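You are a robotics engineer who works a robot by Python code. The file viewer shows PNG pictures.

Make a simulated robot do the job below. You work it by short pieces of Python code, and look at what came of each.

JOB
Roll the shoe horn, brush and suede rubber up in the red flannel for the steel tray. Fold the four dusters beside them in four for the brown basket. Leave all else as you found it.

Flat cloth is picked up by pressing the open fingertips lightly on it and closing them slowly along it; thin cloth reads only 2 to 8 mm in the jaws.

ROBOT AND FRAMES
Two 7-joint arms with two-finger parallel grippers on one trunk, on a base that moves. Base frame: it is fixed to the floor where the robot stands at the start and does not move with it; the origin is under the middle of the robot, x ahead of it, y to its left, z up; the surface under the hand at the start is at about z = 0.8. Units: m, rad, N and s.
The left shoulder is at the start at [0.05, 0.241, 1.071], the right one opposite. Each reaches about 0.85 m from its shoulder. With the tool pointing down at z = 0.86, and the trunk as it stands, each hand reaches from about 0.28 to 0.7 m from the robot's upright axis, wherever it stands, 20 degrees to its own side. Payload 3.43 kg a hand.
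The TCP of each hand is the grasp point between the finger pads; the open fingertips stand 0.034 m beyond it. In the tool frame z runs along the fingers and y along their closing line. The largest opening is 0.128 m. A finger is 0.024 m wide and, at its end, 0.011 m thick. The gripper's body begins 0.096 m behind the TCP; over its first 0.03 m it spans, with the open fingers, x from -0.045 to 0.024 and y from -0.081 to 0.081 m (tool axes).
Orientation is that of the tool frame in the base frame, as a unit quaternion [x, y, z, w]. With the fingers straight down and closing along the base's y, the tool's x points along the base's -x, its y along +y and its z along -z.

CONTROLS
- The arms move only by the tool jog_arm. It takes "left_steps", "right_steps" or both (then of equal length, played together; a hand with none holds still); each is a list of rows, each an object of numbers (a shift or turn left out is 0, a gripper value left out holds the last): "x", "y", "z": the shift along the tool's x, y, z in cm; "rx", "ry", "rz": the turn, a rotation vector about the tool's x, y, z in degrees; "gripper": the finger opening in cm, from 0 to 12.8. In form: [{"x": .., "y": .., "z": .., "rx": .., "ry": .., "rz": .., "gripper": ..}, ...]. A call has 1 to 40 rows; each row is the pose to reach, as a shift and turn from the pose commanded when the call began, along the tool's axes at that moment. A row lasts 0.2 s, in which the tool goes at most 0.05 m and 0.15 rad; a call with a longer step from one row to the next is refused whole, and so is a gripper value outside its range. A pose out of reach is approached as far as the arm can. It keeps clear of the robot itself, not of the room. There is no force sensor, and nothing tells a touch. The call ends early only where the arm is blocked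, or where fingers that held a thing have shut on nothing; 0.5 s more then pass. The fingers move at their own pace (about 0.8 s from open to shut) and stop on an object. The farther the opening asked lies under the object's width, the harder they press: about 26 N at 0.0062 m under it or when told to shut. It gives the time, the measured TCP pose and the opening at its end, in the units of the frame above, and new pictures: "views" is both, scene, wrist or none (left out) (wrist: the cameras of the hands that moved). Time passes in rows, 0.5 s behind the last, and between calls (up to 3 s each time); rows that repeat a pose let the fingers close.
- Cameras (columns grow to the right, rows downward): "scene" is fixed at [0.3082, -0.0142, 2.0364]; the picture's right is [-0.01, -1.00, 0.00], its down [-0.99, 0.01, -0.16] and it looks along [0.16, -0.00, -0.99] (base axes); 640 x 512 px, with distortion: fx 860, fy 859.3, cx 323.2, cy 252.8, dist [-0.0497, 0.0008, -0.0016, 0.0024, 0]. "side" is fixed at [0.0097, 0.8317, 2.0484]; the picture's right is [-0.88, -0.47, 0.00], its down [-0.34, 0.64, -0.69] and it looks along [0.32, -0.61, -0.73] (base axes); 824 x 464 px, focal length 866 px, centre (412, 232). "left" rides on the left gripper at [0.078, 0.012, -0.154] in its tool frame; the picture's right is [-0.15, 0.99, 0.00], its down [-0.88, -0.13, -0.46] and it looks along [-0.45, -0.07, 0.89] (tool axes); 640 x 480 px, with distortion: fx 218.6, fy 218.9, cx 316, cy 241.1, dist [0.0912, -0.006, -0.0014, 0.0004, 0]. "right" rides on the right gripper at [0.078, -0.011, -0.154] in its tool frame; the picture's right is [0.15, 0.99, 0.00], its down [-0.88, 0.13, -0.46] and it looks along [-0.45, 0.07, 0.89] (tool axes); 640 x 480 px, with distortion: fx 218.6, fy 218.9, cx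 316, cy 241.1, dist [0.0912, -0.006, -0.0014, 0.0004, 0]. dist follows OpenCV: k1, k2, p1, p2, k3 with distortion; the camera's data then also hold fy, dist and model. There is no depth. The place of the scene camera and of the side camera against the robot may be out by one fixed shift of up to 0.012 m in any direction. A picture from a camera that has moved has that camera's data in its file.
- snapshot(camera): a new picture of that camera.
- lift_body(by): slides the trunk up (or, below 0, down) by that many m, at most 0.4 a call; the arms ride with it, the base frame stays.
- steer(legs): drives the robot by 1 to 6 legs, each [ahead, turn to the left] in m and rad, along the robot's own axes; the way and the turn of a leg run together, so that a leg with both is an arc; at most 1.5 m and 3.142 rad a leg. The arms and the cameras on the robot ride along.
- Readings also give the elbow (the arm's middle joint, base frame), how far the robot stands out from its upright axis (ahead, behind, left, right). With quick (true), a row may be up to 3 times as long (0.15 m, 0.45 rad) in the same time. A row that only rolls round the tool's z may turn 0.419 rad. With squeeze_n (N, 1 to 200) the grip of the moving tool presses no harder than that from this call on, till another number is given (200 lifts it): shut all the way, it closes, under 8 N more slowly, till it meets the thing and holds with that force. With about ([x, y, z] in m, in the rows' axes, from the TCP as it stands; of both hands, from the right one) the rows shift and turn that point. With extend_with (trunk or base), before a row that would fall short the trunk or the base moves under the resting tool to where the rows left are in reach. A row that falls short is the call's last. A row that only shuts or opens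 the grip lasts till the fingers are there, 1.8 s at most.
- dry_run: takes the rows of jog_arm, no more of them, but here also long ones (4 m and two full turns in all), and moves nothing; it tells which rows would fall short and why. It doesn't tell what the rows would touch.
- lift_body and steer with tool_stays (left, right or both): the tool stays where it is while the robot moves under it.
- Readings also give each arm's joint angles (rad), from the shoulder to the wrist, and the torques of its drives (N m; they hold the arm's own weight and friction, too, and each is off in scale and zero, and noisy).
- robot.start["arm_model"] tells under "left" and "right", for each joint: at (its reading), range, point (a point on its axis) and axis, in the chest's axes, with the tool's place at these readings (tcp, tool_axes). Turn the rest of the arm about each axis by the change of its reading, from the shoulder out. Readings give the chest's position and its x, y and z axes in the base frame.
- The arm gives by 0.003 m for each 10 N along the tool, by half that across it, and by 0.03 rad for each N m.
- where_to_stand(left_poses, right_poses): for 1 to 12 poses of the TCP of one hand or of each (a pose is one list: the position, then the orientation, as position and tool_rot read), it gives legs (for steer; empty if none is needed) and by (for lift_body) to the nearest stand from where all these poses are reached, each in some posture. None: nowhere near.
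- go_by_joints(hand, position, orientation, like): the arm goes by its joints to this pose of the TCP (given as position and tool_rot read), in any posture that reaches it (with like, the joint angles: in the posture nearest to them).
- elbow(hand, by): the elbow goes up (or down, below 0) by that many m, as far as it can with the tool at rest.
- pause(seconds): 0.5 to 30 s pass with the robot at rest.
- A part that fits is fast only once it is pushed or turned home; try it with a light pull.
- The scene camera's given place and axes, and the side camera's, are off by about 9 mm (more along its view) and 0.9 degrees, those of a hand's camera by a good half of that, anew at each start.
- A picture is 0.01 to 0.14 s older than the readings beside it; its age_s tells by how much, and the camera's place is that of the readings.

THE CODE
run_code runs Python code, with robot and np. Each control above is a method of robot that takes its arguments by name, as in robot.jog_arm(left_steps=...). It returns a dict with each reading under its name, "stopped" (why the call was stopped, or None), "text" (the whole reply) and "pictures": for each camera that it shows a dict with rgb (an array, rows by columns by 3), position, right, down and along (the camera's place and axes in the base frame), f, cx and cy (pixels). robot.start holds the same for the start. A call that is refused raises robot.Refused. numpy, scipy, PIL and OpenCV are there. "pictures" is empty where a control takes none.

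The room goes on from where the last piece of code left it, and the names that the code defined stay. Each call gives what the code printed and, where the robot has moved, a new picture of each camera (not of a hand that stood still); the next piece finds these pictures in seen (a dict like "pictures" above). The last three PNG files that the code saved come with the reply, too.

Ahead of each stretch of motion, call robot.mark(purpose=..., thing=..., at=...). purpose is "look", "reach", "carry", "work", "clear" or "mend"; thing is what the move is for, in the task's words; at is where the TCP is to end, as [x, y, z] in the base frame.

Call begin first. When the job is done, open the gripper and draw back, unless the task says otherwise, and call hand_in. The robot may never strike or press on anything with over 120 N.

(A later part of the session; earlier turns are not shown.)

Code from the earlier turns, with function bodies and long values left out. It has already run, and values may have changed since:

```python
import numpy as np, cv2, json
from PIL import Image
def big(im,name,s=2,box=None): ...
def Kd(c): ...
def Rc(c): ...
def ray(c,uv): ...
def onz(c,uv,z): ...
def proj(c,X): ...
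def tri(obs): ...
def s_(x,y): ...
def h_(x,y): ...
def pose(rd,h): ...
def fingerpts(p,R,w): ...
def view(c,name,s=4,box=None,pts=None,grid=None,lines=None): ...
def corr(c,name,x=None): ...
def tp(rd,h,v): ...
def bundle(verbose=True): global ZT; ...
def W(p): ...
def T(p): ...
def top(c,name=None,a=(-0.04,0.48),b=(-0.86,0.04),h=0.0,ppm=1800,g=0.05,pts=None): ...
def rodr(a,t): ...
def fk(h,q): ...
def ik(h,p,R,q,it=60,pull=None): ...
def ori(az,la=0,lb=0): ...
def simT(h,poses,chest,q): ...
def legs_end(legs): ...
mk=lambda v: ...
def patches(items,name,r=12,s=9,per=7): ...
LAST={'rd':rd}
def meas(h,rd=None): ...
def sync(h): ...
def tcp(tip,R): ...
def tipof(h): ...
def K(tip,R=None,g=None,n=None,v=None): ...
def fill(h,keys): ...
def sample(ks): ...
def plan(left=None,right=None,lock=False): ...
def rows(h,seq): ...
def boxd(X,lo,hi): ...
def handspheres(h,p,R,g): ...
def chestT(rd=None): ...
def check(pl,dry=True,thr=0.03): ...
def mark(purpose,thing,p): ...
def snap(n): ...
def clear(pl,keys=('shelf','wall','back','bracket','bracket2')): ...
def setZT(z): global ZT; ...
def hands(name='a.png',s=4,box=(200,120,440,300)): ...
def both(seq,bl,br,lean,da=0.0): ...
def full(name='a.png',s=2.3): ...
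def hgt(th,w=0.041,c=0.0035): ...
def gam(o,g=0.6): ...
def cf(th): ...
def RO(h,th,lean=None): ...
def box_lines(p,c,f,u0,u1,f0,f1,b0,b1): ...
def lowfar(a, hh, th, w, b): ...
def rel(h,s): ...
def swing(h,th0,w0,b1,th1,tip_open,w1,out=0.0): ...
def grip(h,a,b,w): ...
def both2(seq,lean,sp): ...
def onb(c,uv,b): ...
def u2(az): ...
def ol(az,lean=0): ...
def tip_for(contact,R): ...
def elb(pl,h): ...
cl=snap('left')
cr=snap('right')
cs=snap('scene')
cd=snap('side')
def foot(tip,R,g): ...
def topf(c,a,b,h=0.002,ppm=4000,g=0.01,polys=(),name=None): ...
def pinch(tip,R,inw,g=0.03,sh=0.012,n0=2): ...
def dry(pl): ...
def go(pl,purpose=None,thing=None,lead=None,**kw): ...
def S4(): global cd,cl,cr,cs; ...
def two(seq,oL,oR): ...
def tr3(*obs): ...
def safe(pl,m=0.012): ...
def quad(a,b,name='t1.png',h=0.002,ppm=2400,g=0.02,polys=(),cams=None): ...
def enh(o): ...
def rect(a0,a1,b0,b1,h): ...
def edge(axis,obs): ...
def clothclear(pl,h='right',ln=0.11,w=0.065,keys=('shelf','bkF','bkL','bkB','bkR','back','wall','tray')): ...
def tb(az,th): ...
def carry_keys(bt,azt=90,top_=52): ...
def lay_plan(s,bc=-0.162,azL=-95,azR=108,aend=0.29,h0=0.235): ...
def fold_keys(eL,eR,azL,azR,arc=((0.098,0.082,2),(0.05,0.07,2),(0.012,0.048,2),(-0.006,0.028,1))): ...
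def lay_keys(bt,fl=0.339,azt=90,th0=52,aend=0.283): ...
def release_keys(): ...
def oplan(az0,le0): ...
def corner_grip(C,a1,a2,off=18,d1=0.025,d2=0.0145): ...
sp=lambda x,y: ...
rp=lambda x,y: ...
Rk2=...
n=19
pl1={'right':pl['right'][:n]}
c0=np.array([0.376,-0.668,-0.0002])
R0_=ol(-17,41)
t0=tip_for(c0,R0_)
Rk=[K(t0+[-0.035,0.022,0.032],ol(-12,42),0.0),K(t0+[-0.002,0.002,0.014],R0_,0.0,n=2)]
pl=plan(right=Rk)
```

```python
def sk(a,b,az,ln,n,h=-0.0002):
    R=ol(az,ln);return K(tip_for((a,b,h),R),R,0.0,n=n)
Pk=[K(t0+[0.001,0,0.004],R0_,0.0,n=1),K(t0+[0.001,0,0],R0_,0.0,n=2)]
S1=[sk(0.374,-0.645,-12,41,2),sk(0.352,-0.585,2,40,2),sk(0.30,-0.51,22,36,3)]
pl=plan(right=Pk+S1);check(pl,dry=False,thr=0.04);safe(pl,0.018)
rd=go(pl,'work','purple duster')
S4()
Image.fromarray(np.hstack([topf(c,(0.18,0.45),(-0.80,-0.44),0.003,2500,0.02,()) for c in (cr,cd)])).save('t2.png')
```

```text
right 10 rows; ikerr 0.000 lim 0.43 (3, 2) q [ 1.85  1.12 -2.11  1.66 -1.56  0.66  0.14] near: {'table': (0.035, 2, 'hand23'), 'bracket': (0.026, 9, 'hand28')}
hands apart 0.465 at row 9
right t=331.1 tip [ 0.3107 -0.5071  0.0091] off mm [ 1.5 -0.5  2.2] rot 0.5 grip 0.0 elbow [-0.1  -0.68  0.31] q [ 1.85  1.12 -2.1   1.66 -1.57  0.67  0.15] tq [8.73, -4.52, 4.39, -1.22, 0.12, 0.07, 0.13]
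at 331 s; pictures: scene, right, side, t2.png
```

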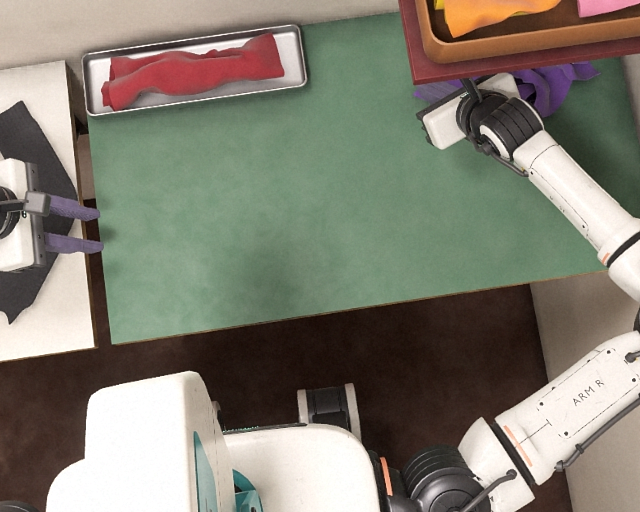

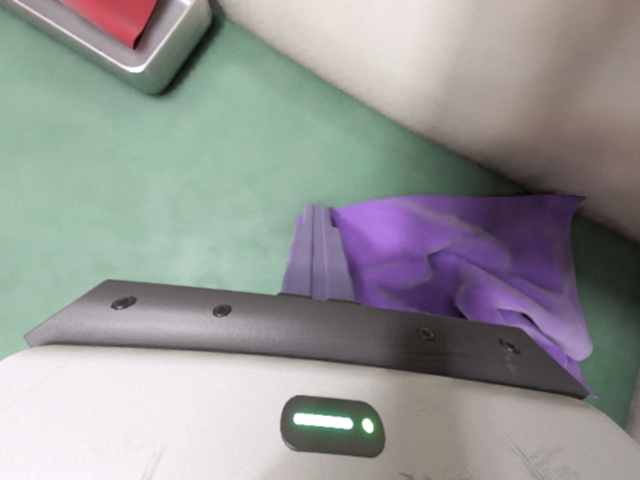

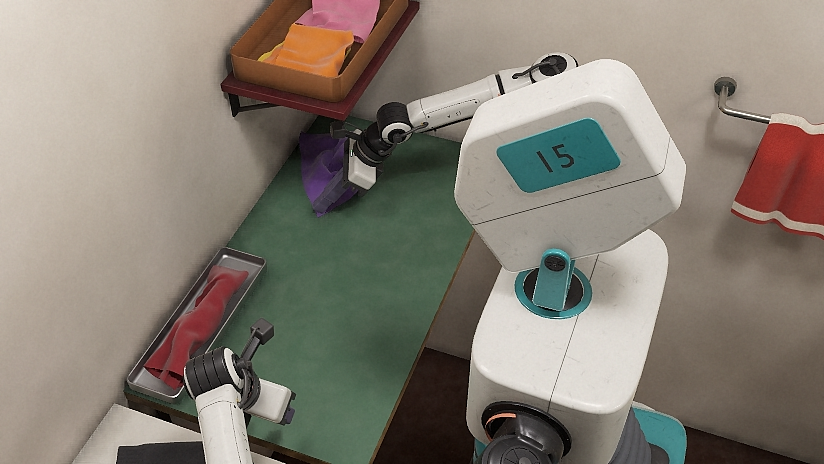

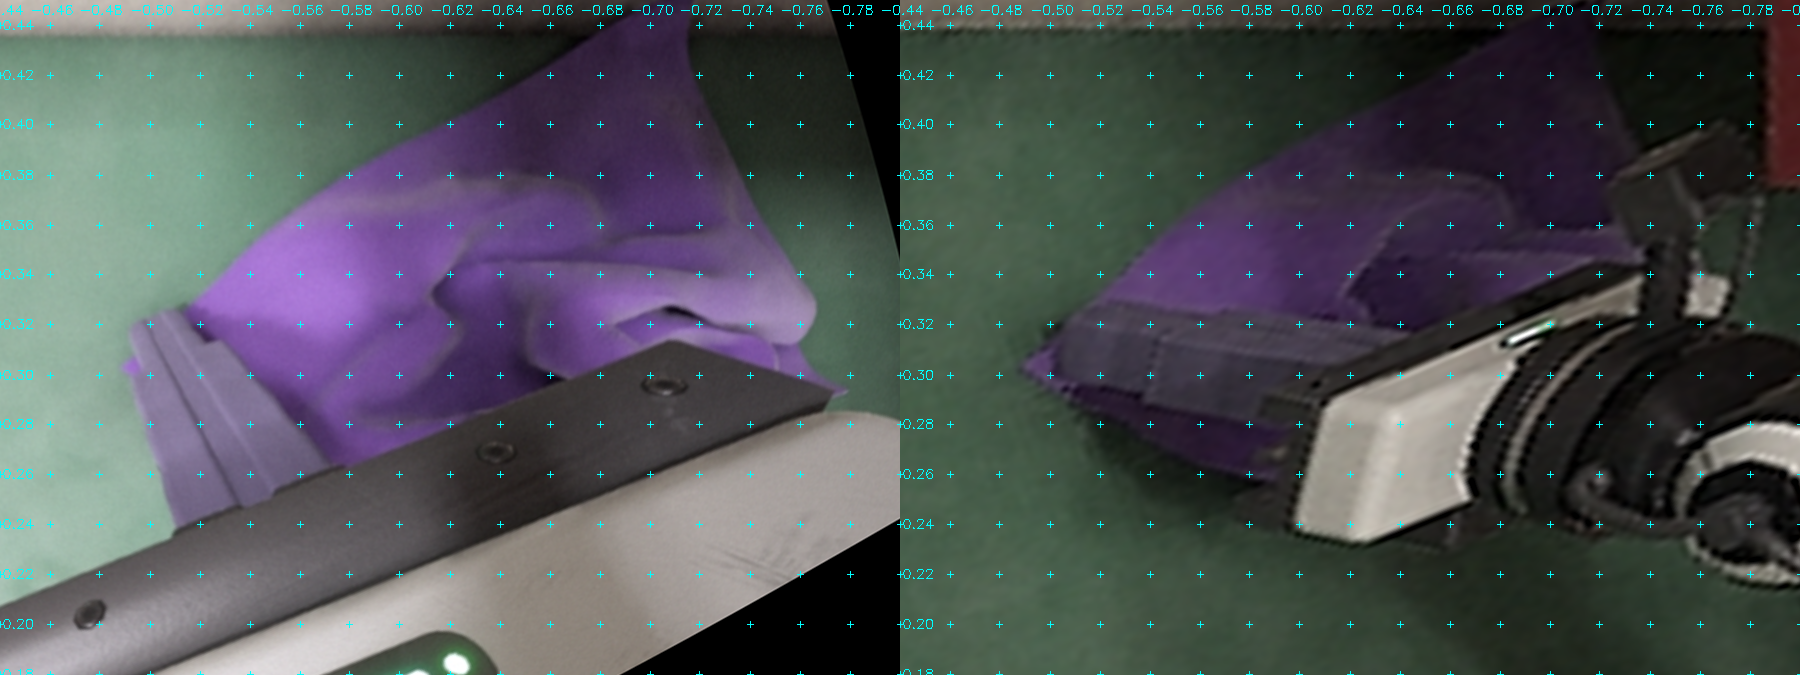

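```python
S2=[sk(0.205,-0.41,45,26,4),sk(0.14,-0.277,58,13,4),sk(0.105,-0.15,66,2,4)]
pl=plan(right=S2);check(pl,dry=False,thr=0.04);safe(pl,0.018)
rd=go(pl,'work','purple duster')
S4()
quad((-0.02,0.34),(-0.50,-0.08),'t1.png',h=0.003,ppm=2200,cams=((cl,cr),(cs,cd)))
```

```text
right 12 rows; ikerr 0.000 lim 0.47 (3, 0) q [ 1.89  0.14 -1.94  1.72 -1.29  1.19  0.3 ] near: {'bracket': (0.036, 0, 'hand28'), 'table': (0.038, 0, 'hand27')}
hands apart 0.062 at row 11
right t=334.0 tip [ 0.1065 -0.1467  0.0025] off mm [0.2 0.  2.6] rot 0.2 grip 0.0 elbow [ 0.05 -0.43  0.37] q [ 1.91  0.13 -1.95  1.72 -1.27  1.18  0.3 ] tq [10.12, -0.28, 4.14, -1.88, -0.15, -0.03, 0.18]
at 334 s; pictures: scene, right, side, t1.png
```

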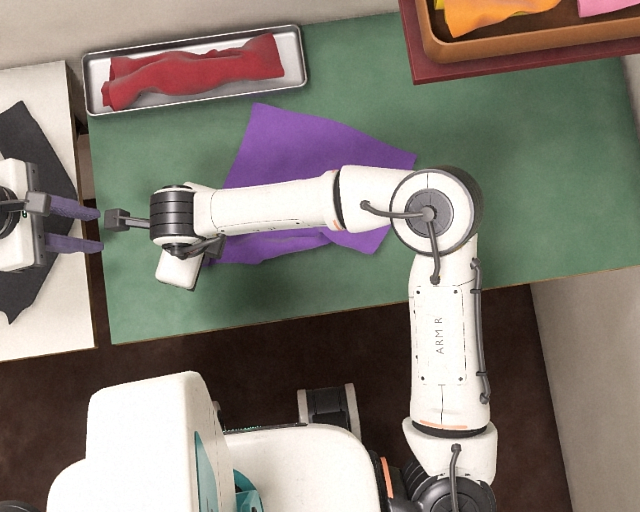

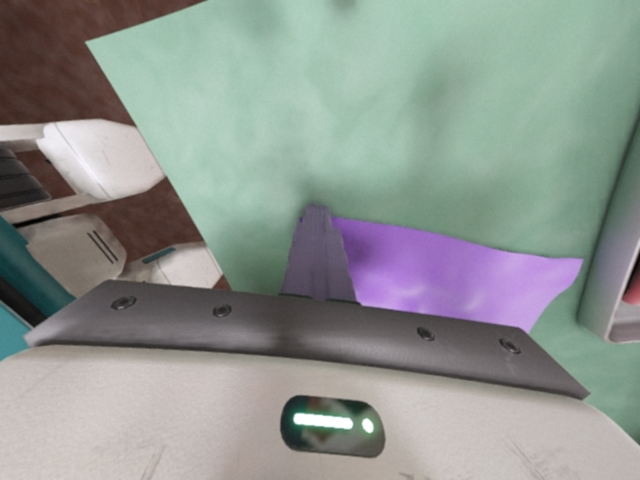

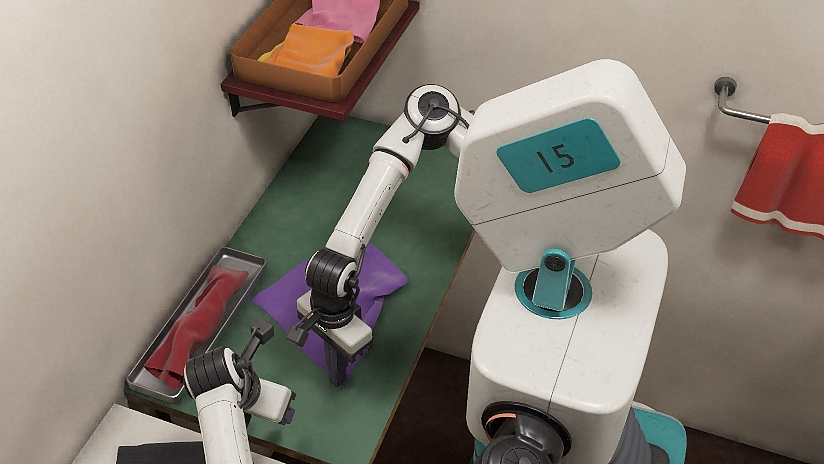

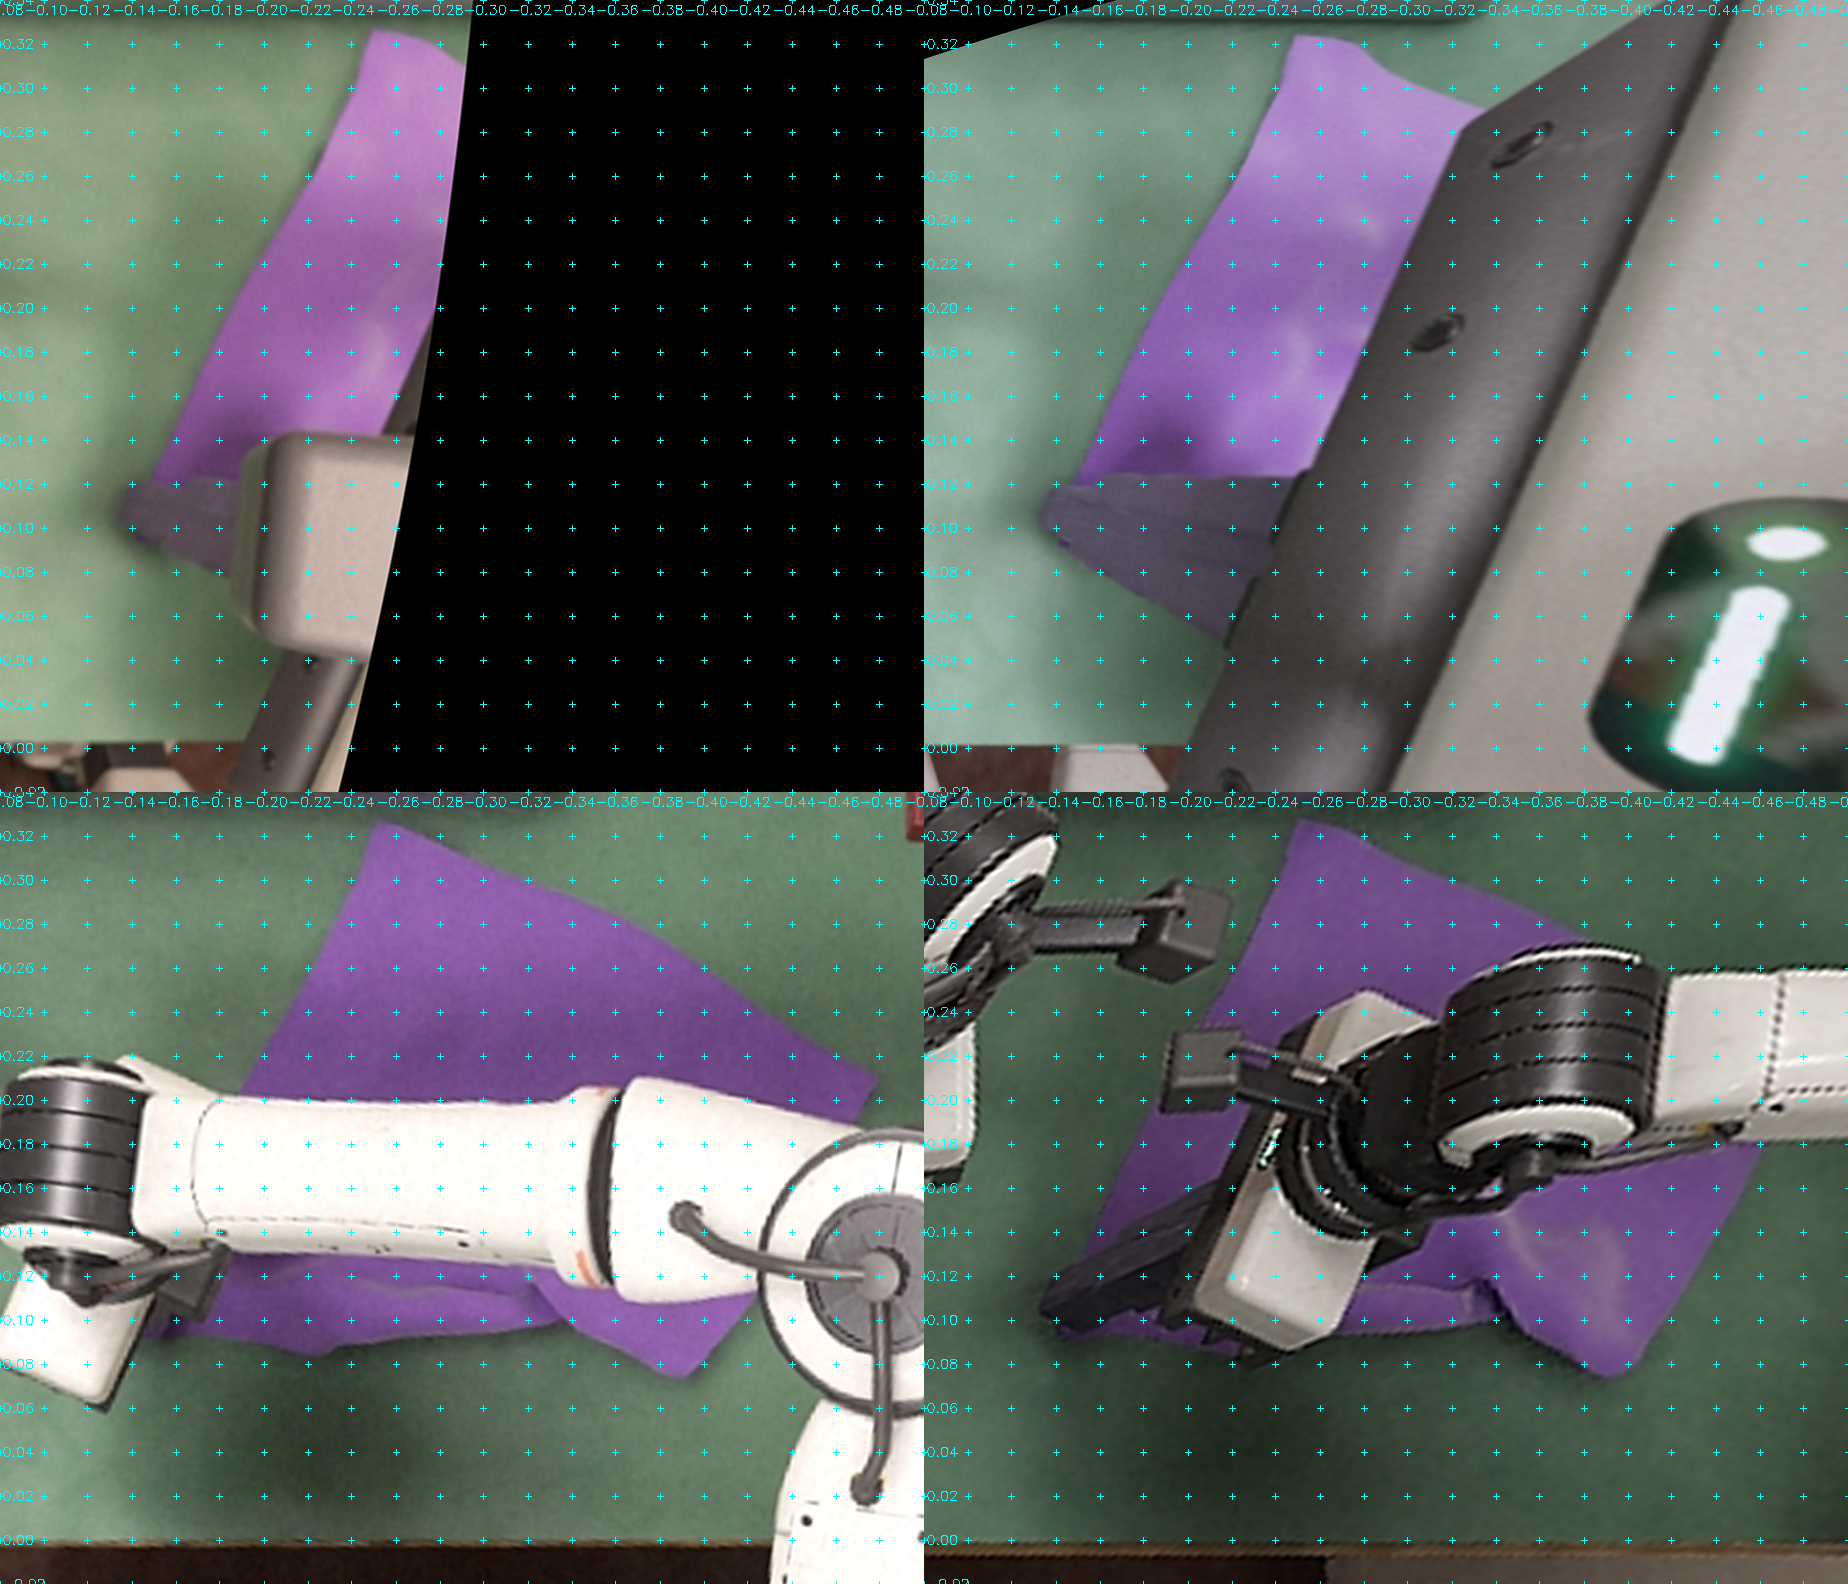

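```python
S3=[sk(0.089,-0.105,60,8,3),sk(0.072,-0.055,52,14,3)]
Lk=[K((0.21,0.0,0.09),ori(-93,-3,24),0.033,n=3),K((0.26,-0.005,0.09),ori(-97,-5,22),0.033,n=3)]
pl=plan(left=Lk,right=S3,lock=True);check(pl,dry=True,thr=0.05)
```

```text
left 6 rows; ikerr 0.000 lim 0.70 (4, 0) q [ 1.8   0.78 -1.71  1.47 -1.17  1.29 -1.03] near: {}
right 6 rows; ikerr 0.000 lim 0.34 (2, 5) q [ 1.95 -0.06 -1.94  1.76 -1.44  0.97  0.85] near: {'table': (0.041, 0, 'hand27')}
hands apart 0.061 at row 2
every row is in reach
at 334 s; pictures: scene, side
```

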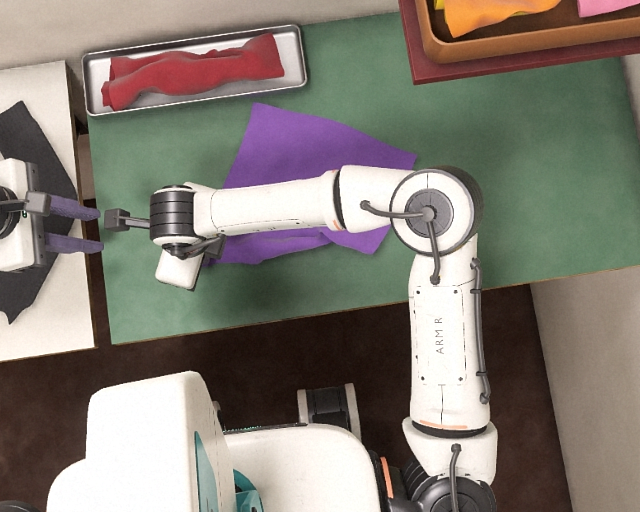

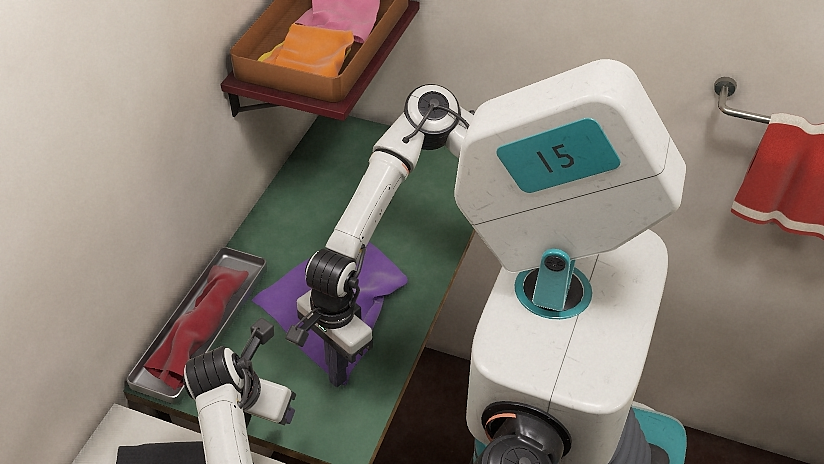

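```python
Lk_=[K((0.265,-0.15,0.02),ol(-100,3),0.033),K((0.30,-0.05,0.27),ori(-74,-16,20),0.033)]
Rk_=[K((0.16,-0.36,0.02),ol(48,3),0.033),K((0.30,-0.27,0.27),ori(74,-16,-19),0.033)]
pt=plan(left=Lk_,right=Rk_,lock=True);check(pt,dry=True,thr=0.05)
```

```text
left 18 rows; ikerr 0.000 lim 0.52 (2, 6) q [ 2.08  0.54 -1.65  1.21 -1.13  1.47 -0.6 ] near: {'tray': (0.046, 7, 'hand27')}
right 18 rows; ikerr 0.000 lim 0.46 (3, 5) q [ 2.14  0.45 -1.76  1.15 -1.04  1.42 -0.64] near: {'table': (0.041, 0, 'hand27'), 'shelf': (0.003, 11, 'hand32'), 'bkF': (0.013, 13, 'hand32'), 'bkL': (0.013, 13, 'hand32'), 'bracket': (0.046, 14, 'hand9')}
hands apart 0.040 at row 6
every row is in reach
at 334 s; pictures: scene, side
```

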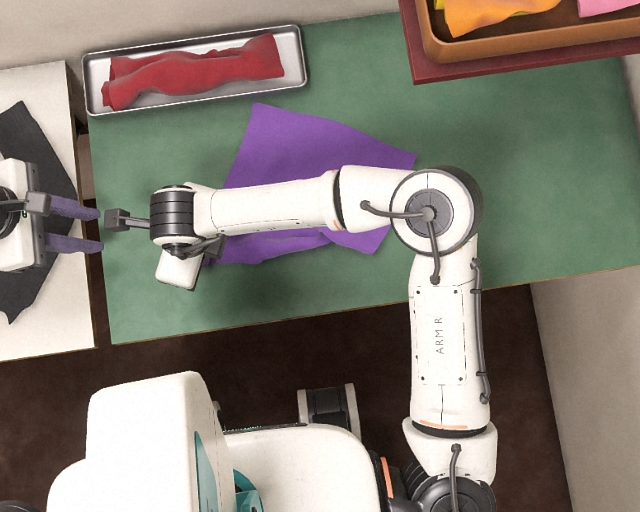

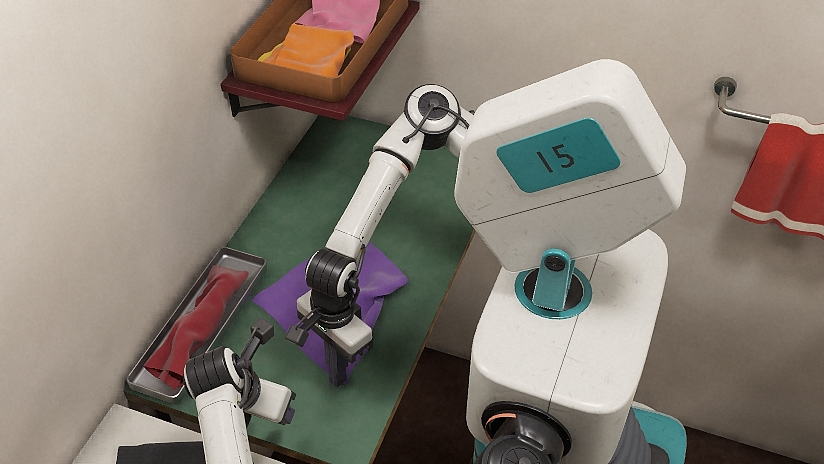

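```python
pl=plan(left=Lk,right=S3,lock=True);safe(pl,0.02)
rd=go(pl,'work','purple duster',lead='right')
S4()
quad((-0.02,0.34),(-0.42,0.0),'t1.png',h=0.003,ppm=2200,cams=((cl,cr),(cs,cd)))
```

```text
left t=335.5 tip [ 0.2578 -0.0044  0.0885] off mm [-2.1  0.7 -1.5] rot 0.4 grip 0.0343 elbow [-0.    0.28  0.33] q [ 1.8   0.78 -1.72  1.48 -1.16  1.29 -1.03] tq [13.84, -0.51, 7.01, -1.8, 0.23, -0.41, -0.03]
right t=335.5 tip [ 0.0797 -0.0458  0.0049] off mm [0.6 0.1 2.2] rot 0.2 grip 0.0 elbow [ 0.05 -0.37  0.38] q [ 1.94 -0.06 -1.92  1.76 -1.44  0.99  0.84] tq [10.04, 0.95, 4.26, -2.74, -0.39, -0.27, 0.15]
at 336 s; pictures: scene, right, left, side, t1.png
```

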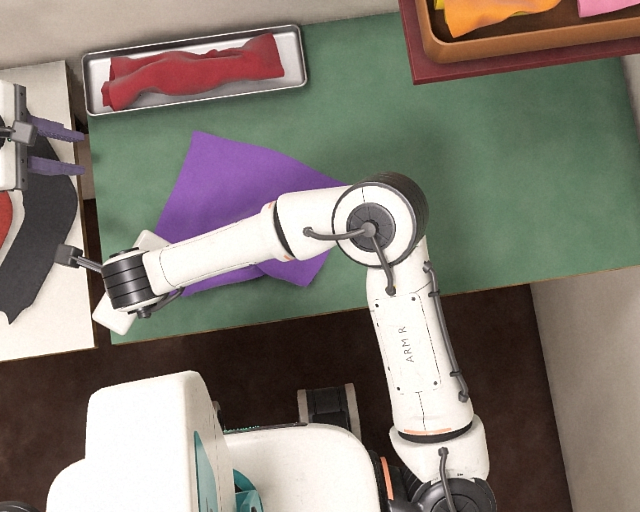

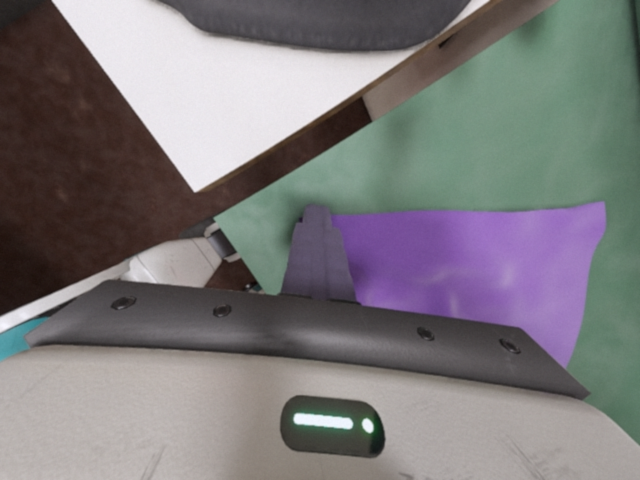

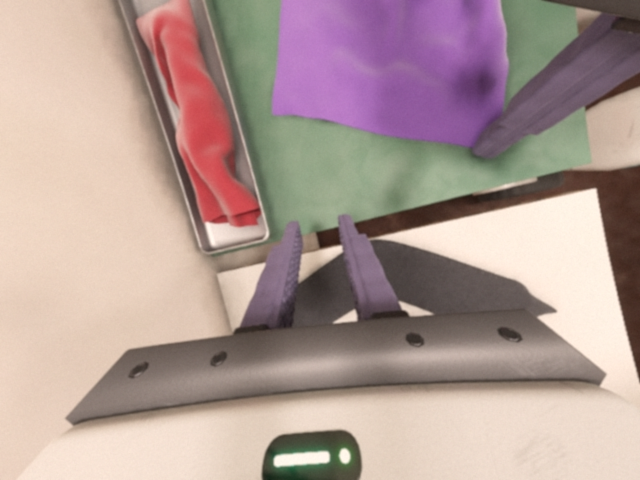

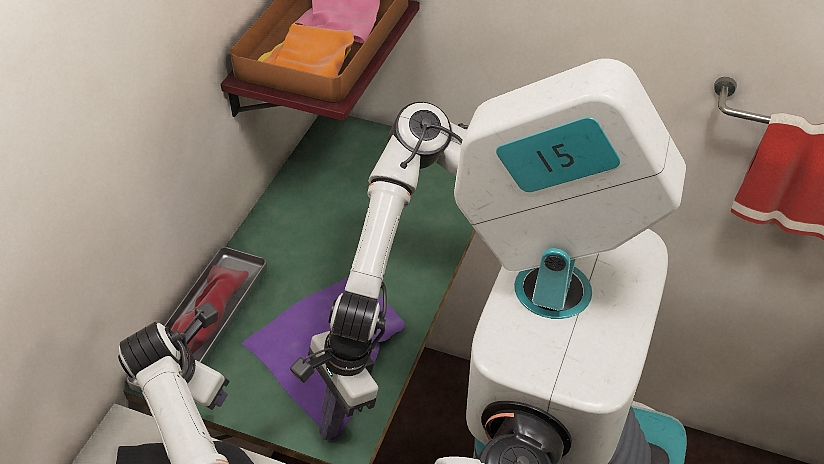

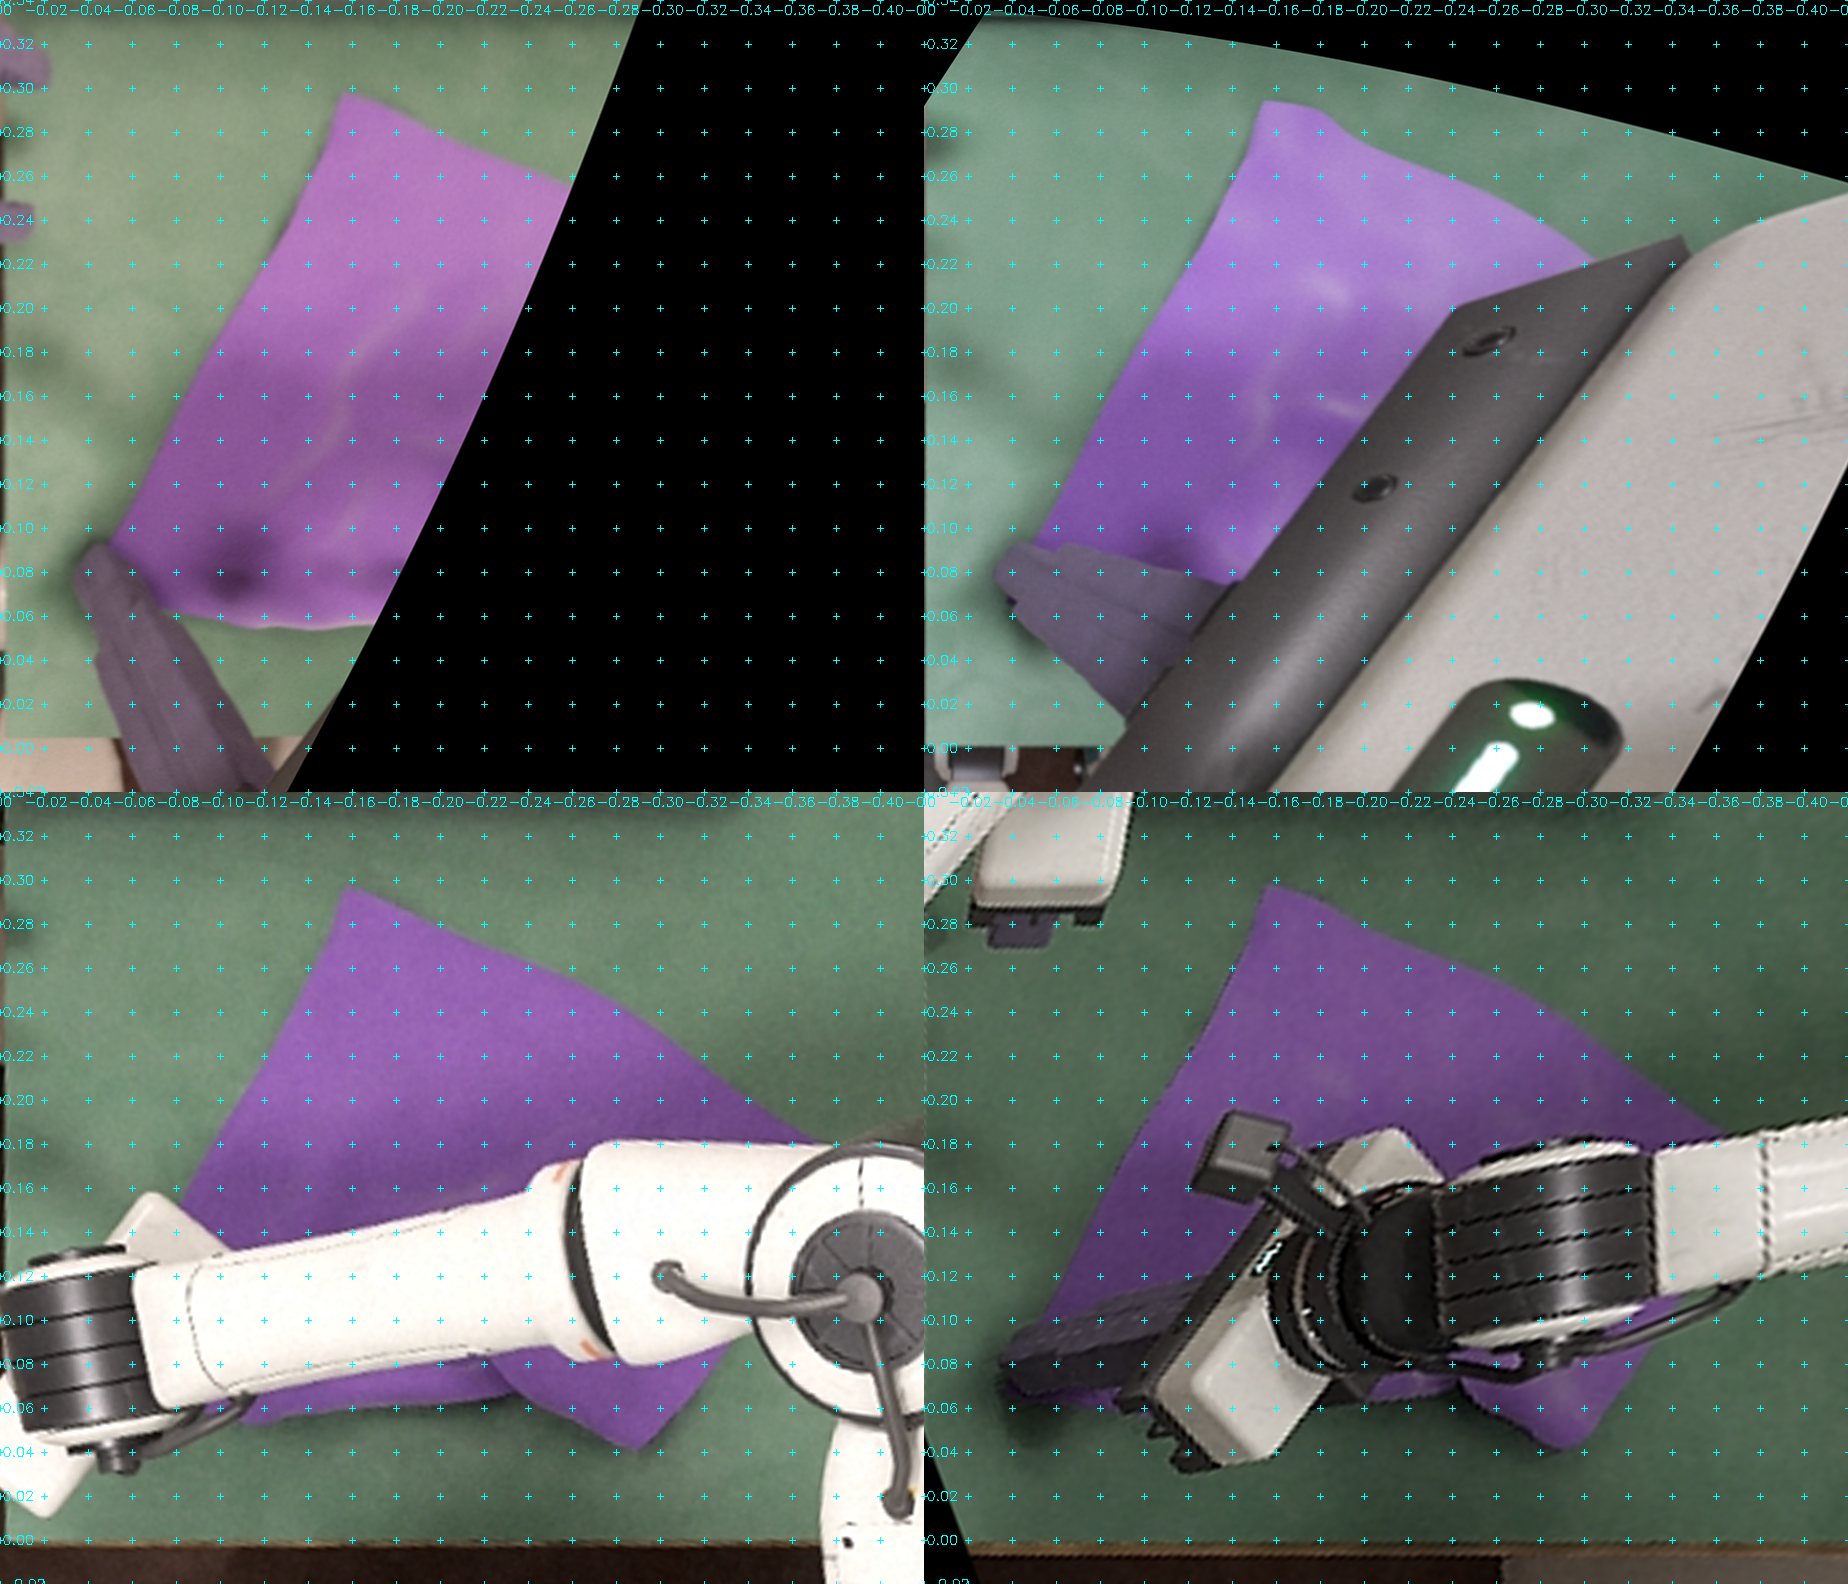

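```python
tL,cL=corner_grip((0.297,-0.156),158,-112,off=14);tR,cR_=corner_grip((0.173,-0.381),146,57,off=14)
print(tL,cL,tR,cR_)
RL=ol(cL-270,2);RR=ol(cR_-90,2)
t=tipof('right')
Rk=[K(t+[0,-0.003,0.03],None,0.005,n=2),K((0.12,-0.22,0.055),ol(46,6),0.033,n=4),K(tR+[0,0,0.03],RR,0.033,n=4)]
Lk=[K((0.261,-0.012,0.09),ori(-97,-5,21),0.033,n=2),K((0.266,-0.075,0.065),ori(-98,-3,12),0.033,n=4),K(tL+[0,0,0.03],RL,0.033,n=4)]
pl=plan(left=Lk,right=Rk,lock=True);check(pl,dry=False,thr=0.05);safe(pl,0.015)
rd=go(pl,'reach','purple duster',lead='left',squeeze_n=40)
S4()
def fing(tip,R,g):
    out=[]
    for s in(1,-1):
        out.append([tip+R.apply([x,s*y,0]) for x,y in((-0.012,g/2),(0.012,g/2),(0.012,g/2+0.011),(-0.012,g/2+0.011))])
    return out
```

```text
[ 0.2684 -0.1601 -0.0005] 172 [ 0.1602 -0.3549 -0.0005] 132
left 11 rows; ikerr 0.000 lim 0.47 (2, 10) q [ 1.75  0.07 -1.84  1.   -1.25  1.43 -0.81] near: {}
right 11 rows; ikerr 0.000 lim 0.36 (2, 0) q [ 2.01  0.7  -2.06  1.84 -1.3   1.27  0.27] near: {'shelf': (0.04, 10, 'hand32')}
hands apart 0.023 at row 10
left t=338.2 tip [ 0.2663 -0.1587  0.0287] off mm [-1.9  1.2 -0.8] rot 0.6 grip 0.0343 elbow [0.07 0.07 0.33] q [ 1.76  0.07 -1.85  1.   -1.25  1.44 -0.8 ] tq [15.64, 1.07, 5.48, -2.35, 0.02, -0.1, -0.05]
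right t=338.2 tip [ 0.1601 -0.3548  0.029 ] off mm [ 0.  -0.  -0.5] rot 0.3 grip 0.0334 elbow [-0.02 -0.6   0.37] q [ 2.01  0.7  -2.06  1.84 -1.3   1.27  0.27] tq [12.07, -2.92, 4.82, -2.49, -0.26, 0.07, 0.15]
at 338 s; pictures: scene, right, left, side
```

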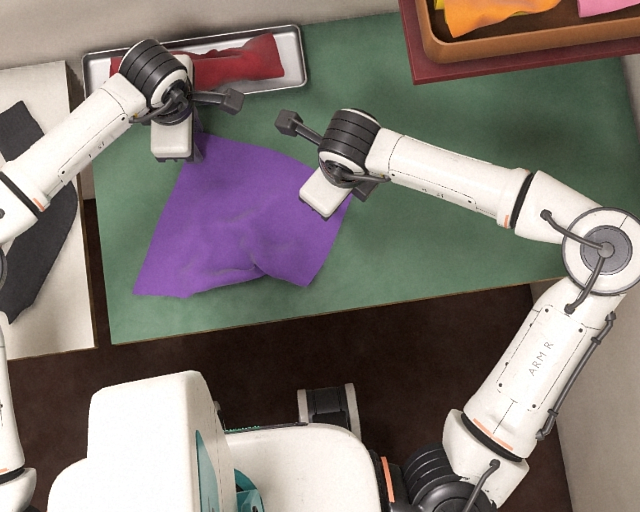

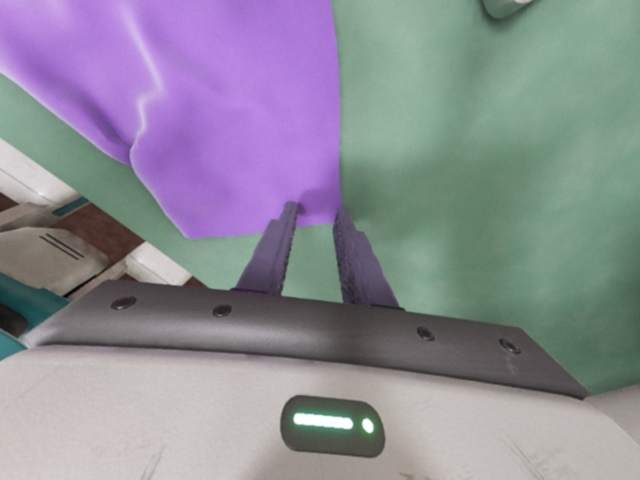

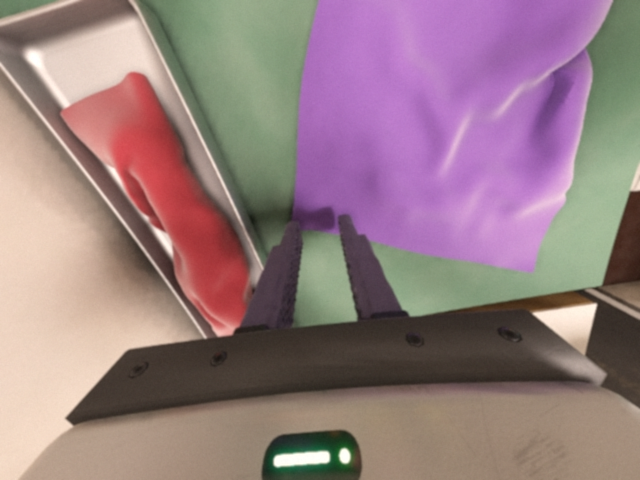

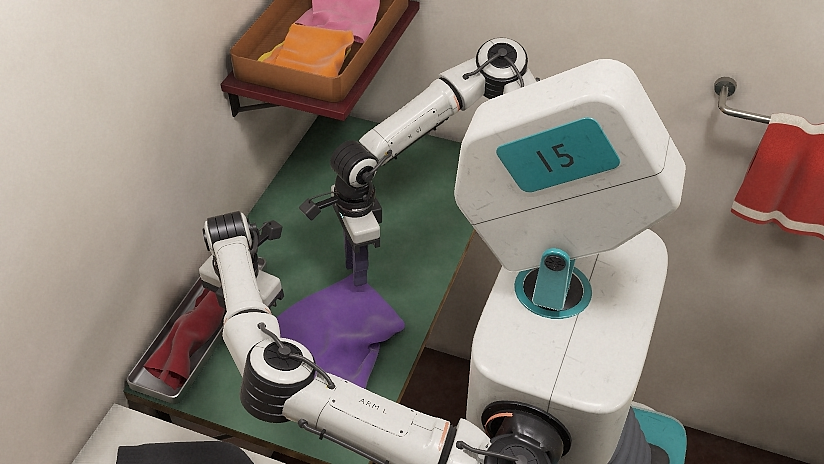

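```python
def fing(tip,R,g):
    out=[]
    for s in(1,-1):
        out.append([tip+R.apply([x,s*y,0]) for x,y in((-0.012,g/2),(0.012,g/2),(0.012,g/2+0.011),(-0.012,g/2+0.011),(-0.012,g/2))])
    return out
A=topf(cl,(0.21,0.33),(-0.23,-0.11),0.003,7000,0.01,fing(tL,RL,0.033))
B=topf(cr,(0.10,0.22),(-0.41,-0.29),0.003,7000,0.01,fing(tR,RR,0.033))
Image.fromarray(np.hstack([A,B])).save('t1.png')
```

```text
at 338 s; pictures: t1.png
```

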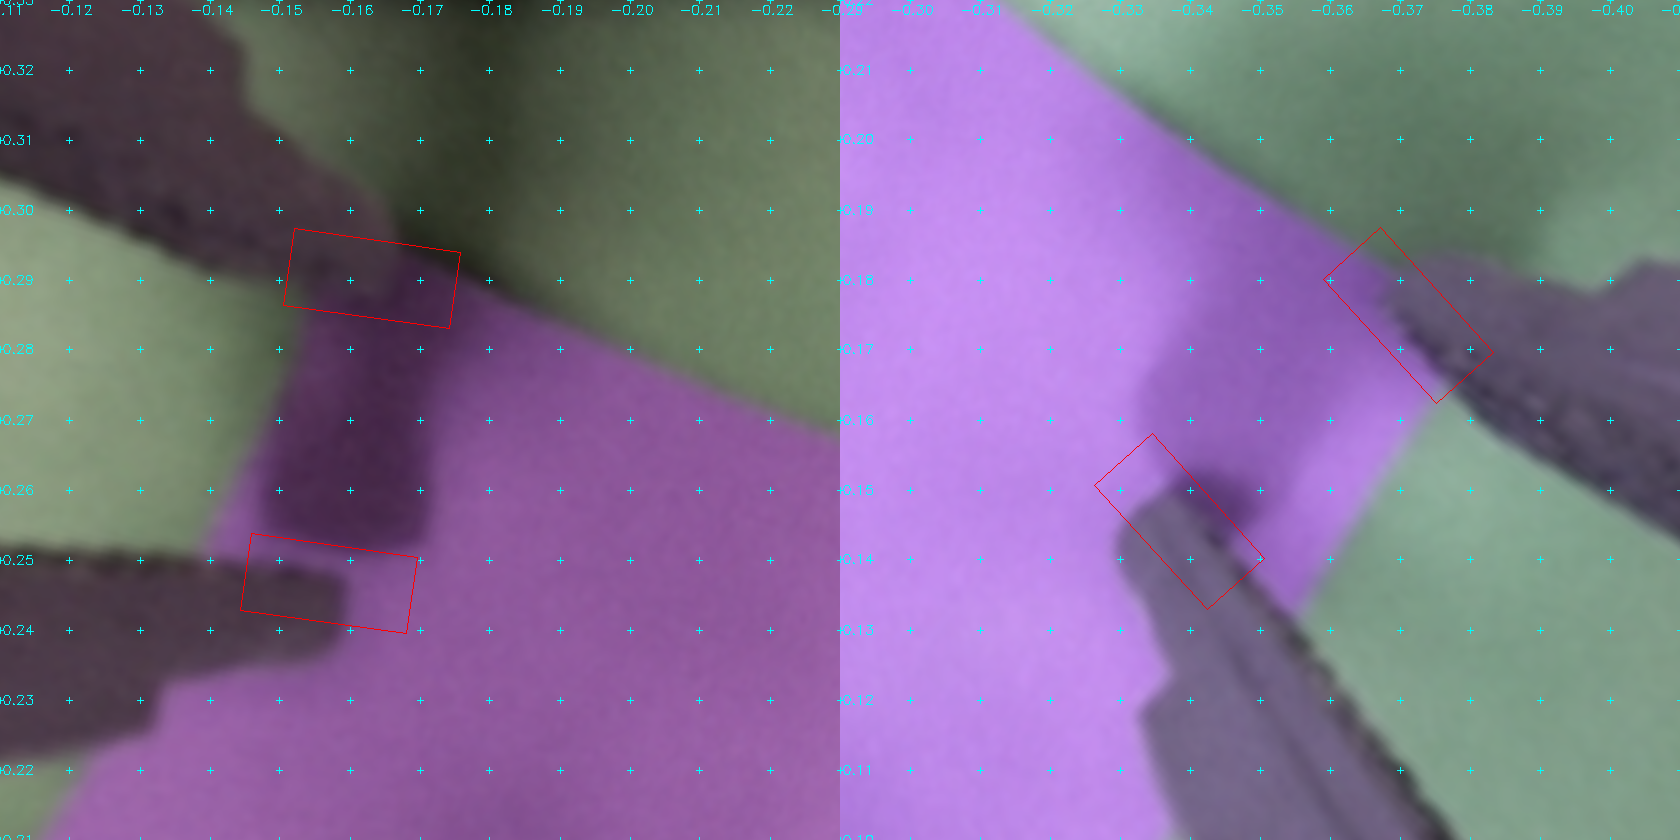

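```python
tL=tL+[-0.0005,-0.001,0]
pl=plan(left=pinch(tL,RL,cL,0.033,sh=0.008,n0=1),right=pinch(tR,RR,cR_,0.033,sh=0.008,n0=1),lock=True)
check(pl,dry=False,thr=0.04);safe(pl,0.015)
rd=go(pl,'reach','purple duster',lead='left',squeeze_n=20)
S4()
Image.fromarray(np.hstack([cv2.resize(c['rgb'][150:300,240:400],None,fx=5.5,fy=5.5,interpolation=cv2.INTER_CUBIC) for c in(cl,cr)])).save('t1.png')
```

```text
left 10 rows; ikerr 0.000 lim 0.46 (2, 2) q [ 1.72  0.08 -1.87  1.06 -1.27  1.38 -0.77] near: {'tray': (0.033, 2, 'hand27')}
right 10 rows; ikerr 0.000 lim 0.48 (3, 2) q [ 1.96  0.69 -2.08  1.86 -1.36  1.21  0.32] near: {}
hands apart 0.017 at row 8
left t=345.9 tip [ 0.2586 -0.1595  0.0021] off mm [-1.4  0.6  2.6] rot 0.3 grip 0.0025 elbow [0.07 0.08 0.32] q [ 1.72  0.09 -1.86  1.07 -1.28  1.38 -0.76] tq [12.86, 0.61, 4.12, -2.13, 0.04, 0.12, -0.07]
right t=345.9 tip [ 0.1561 -0.3489  0.0025] off mm [1.4 0.  3. ] rot 0.3 grip 0.0 elbow [-0.01 -0.59  0.36] q [ 1.96  0.68 -2.07  1.85 -1.36  1.23  0.31] tq [9.71, -2.84, 3.46, -1.38, 0.06, -0.09, 0.13]
at 346 s; pictures: scene, right, left, side, t1.png
```

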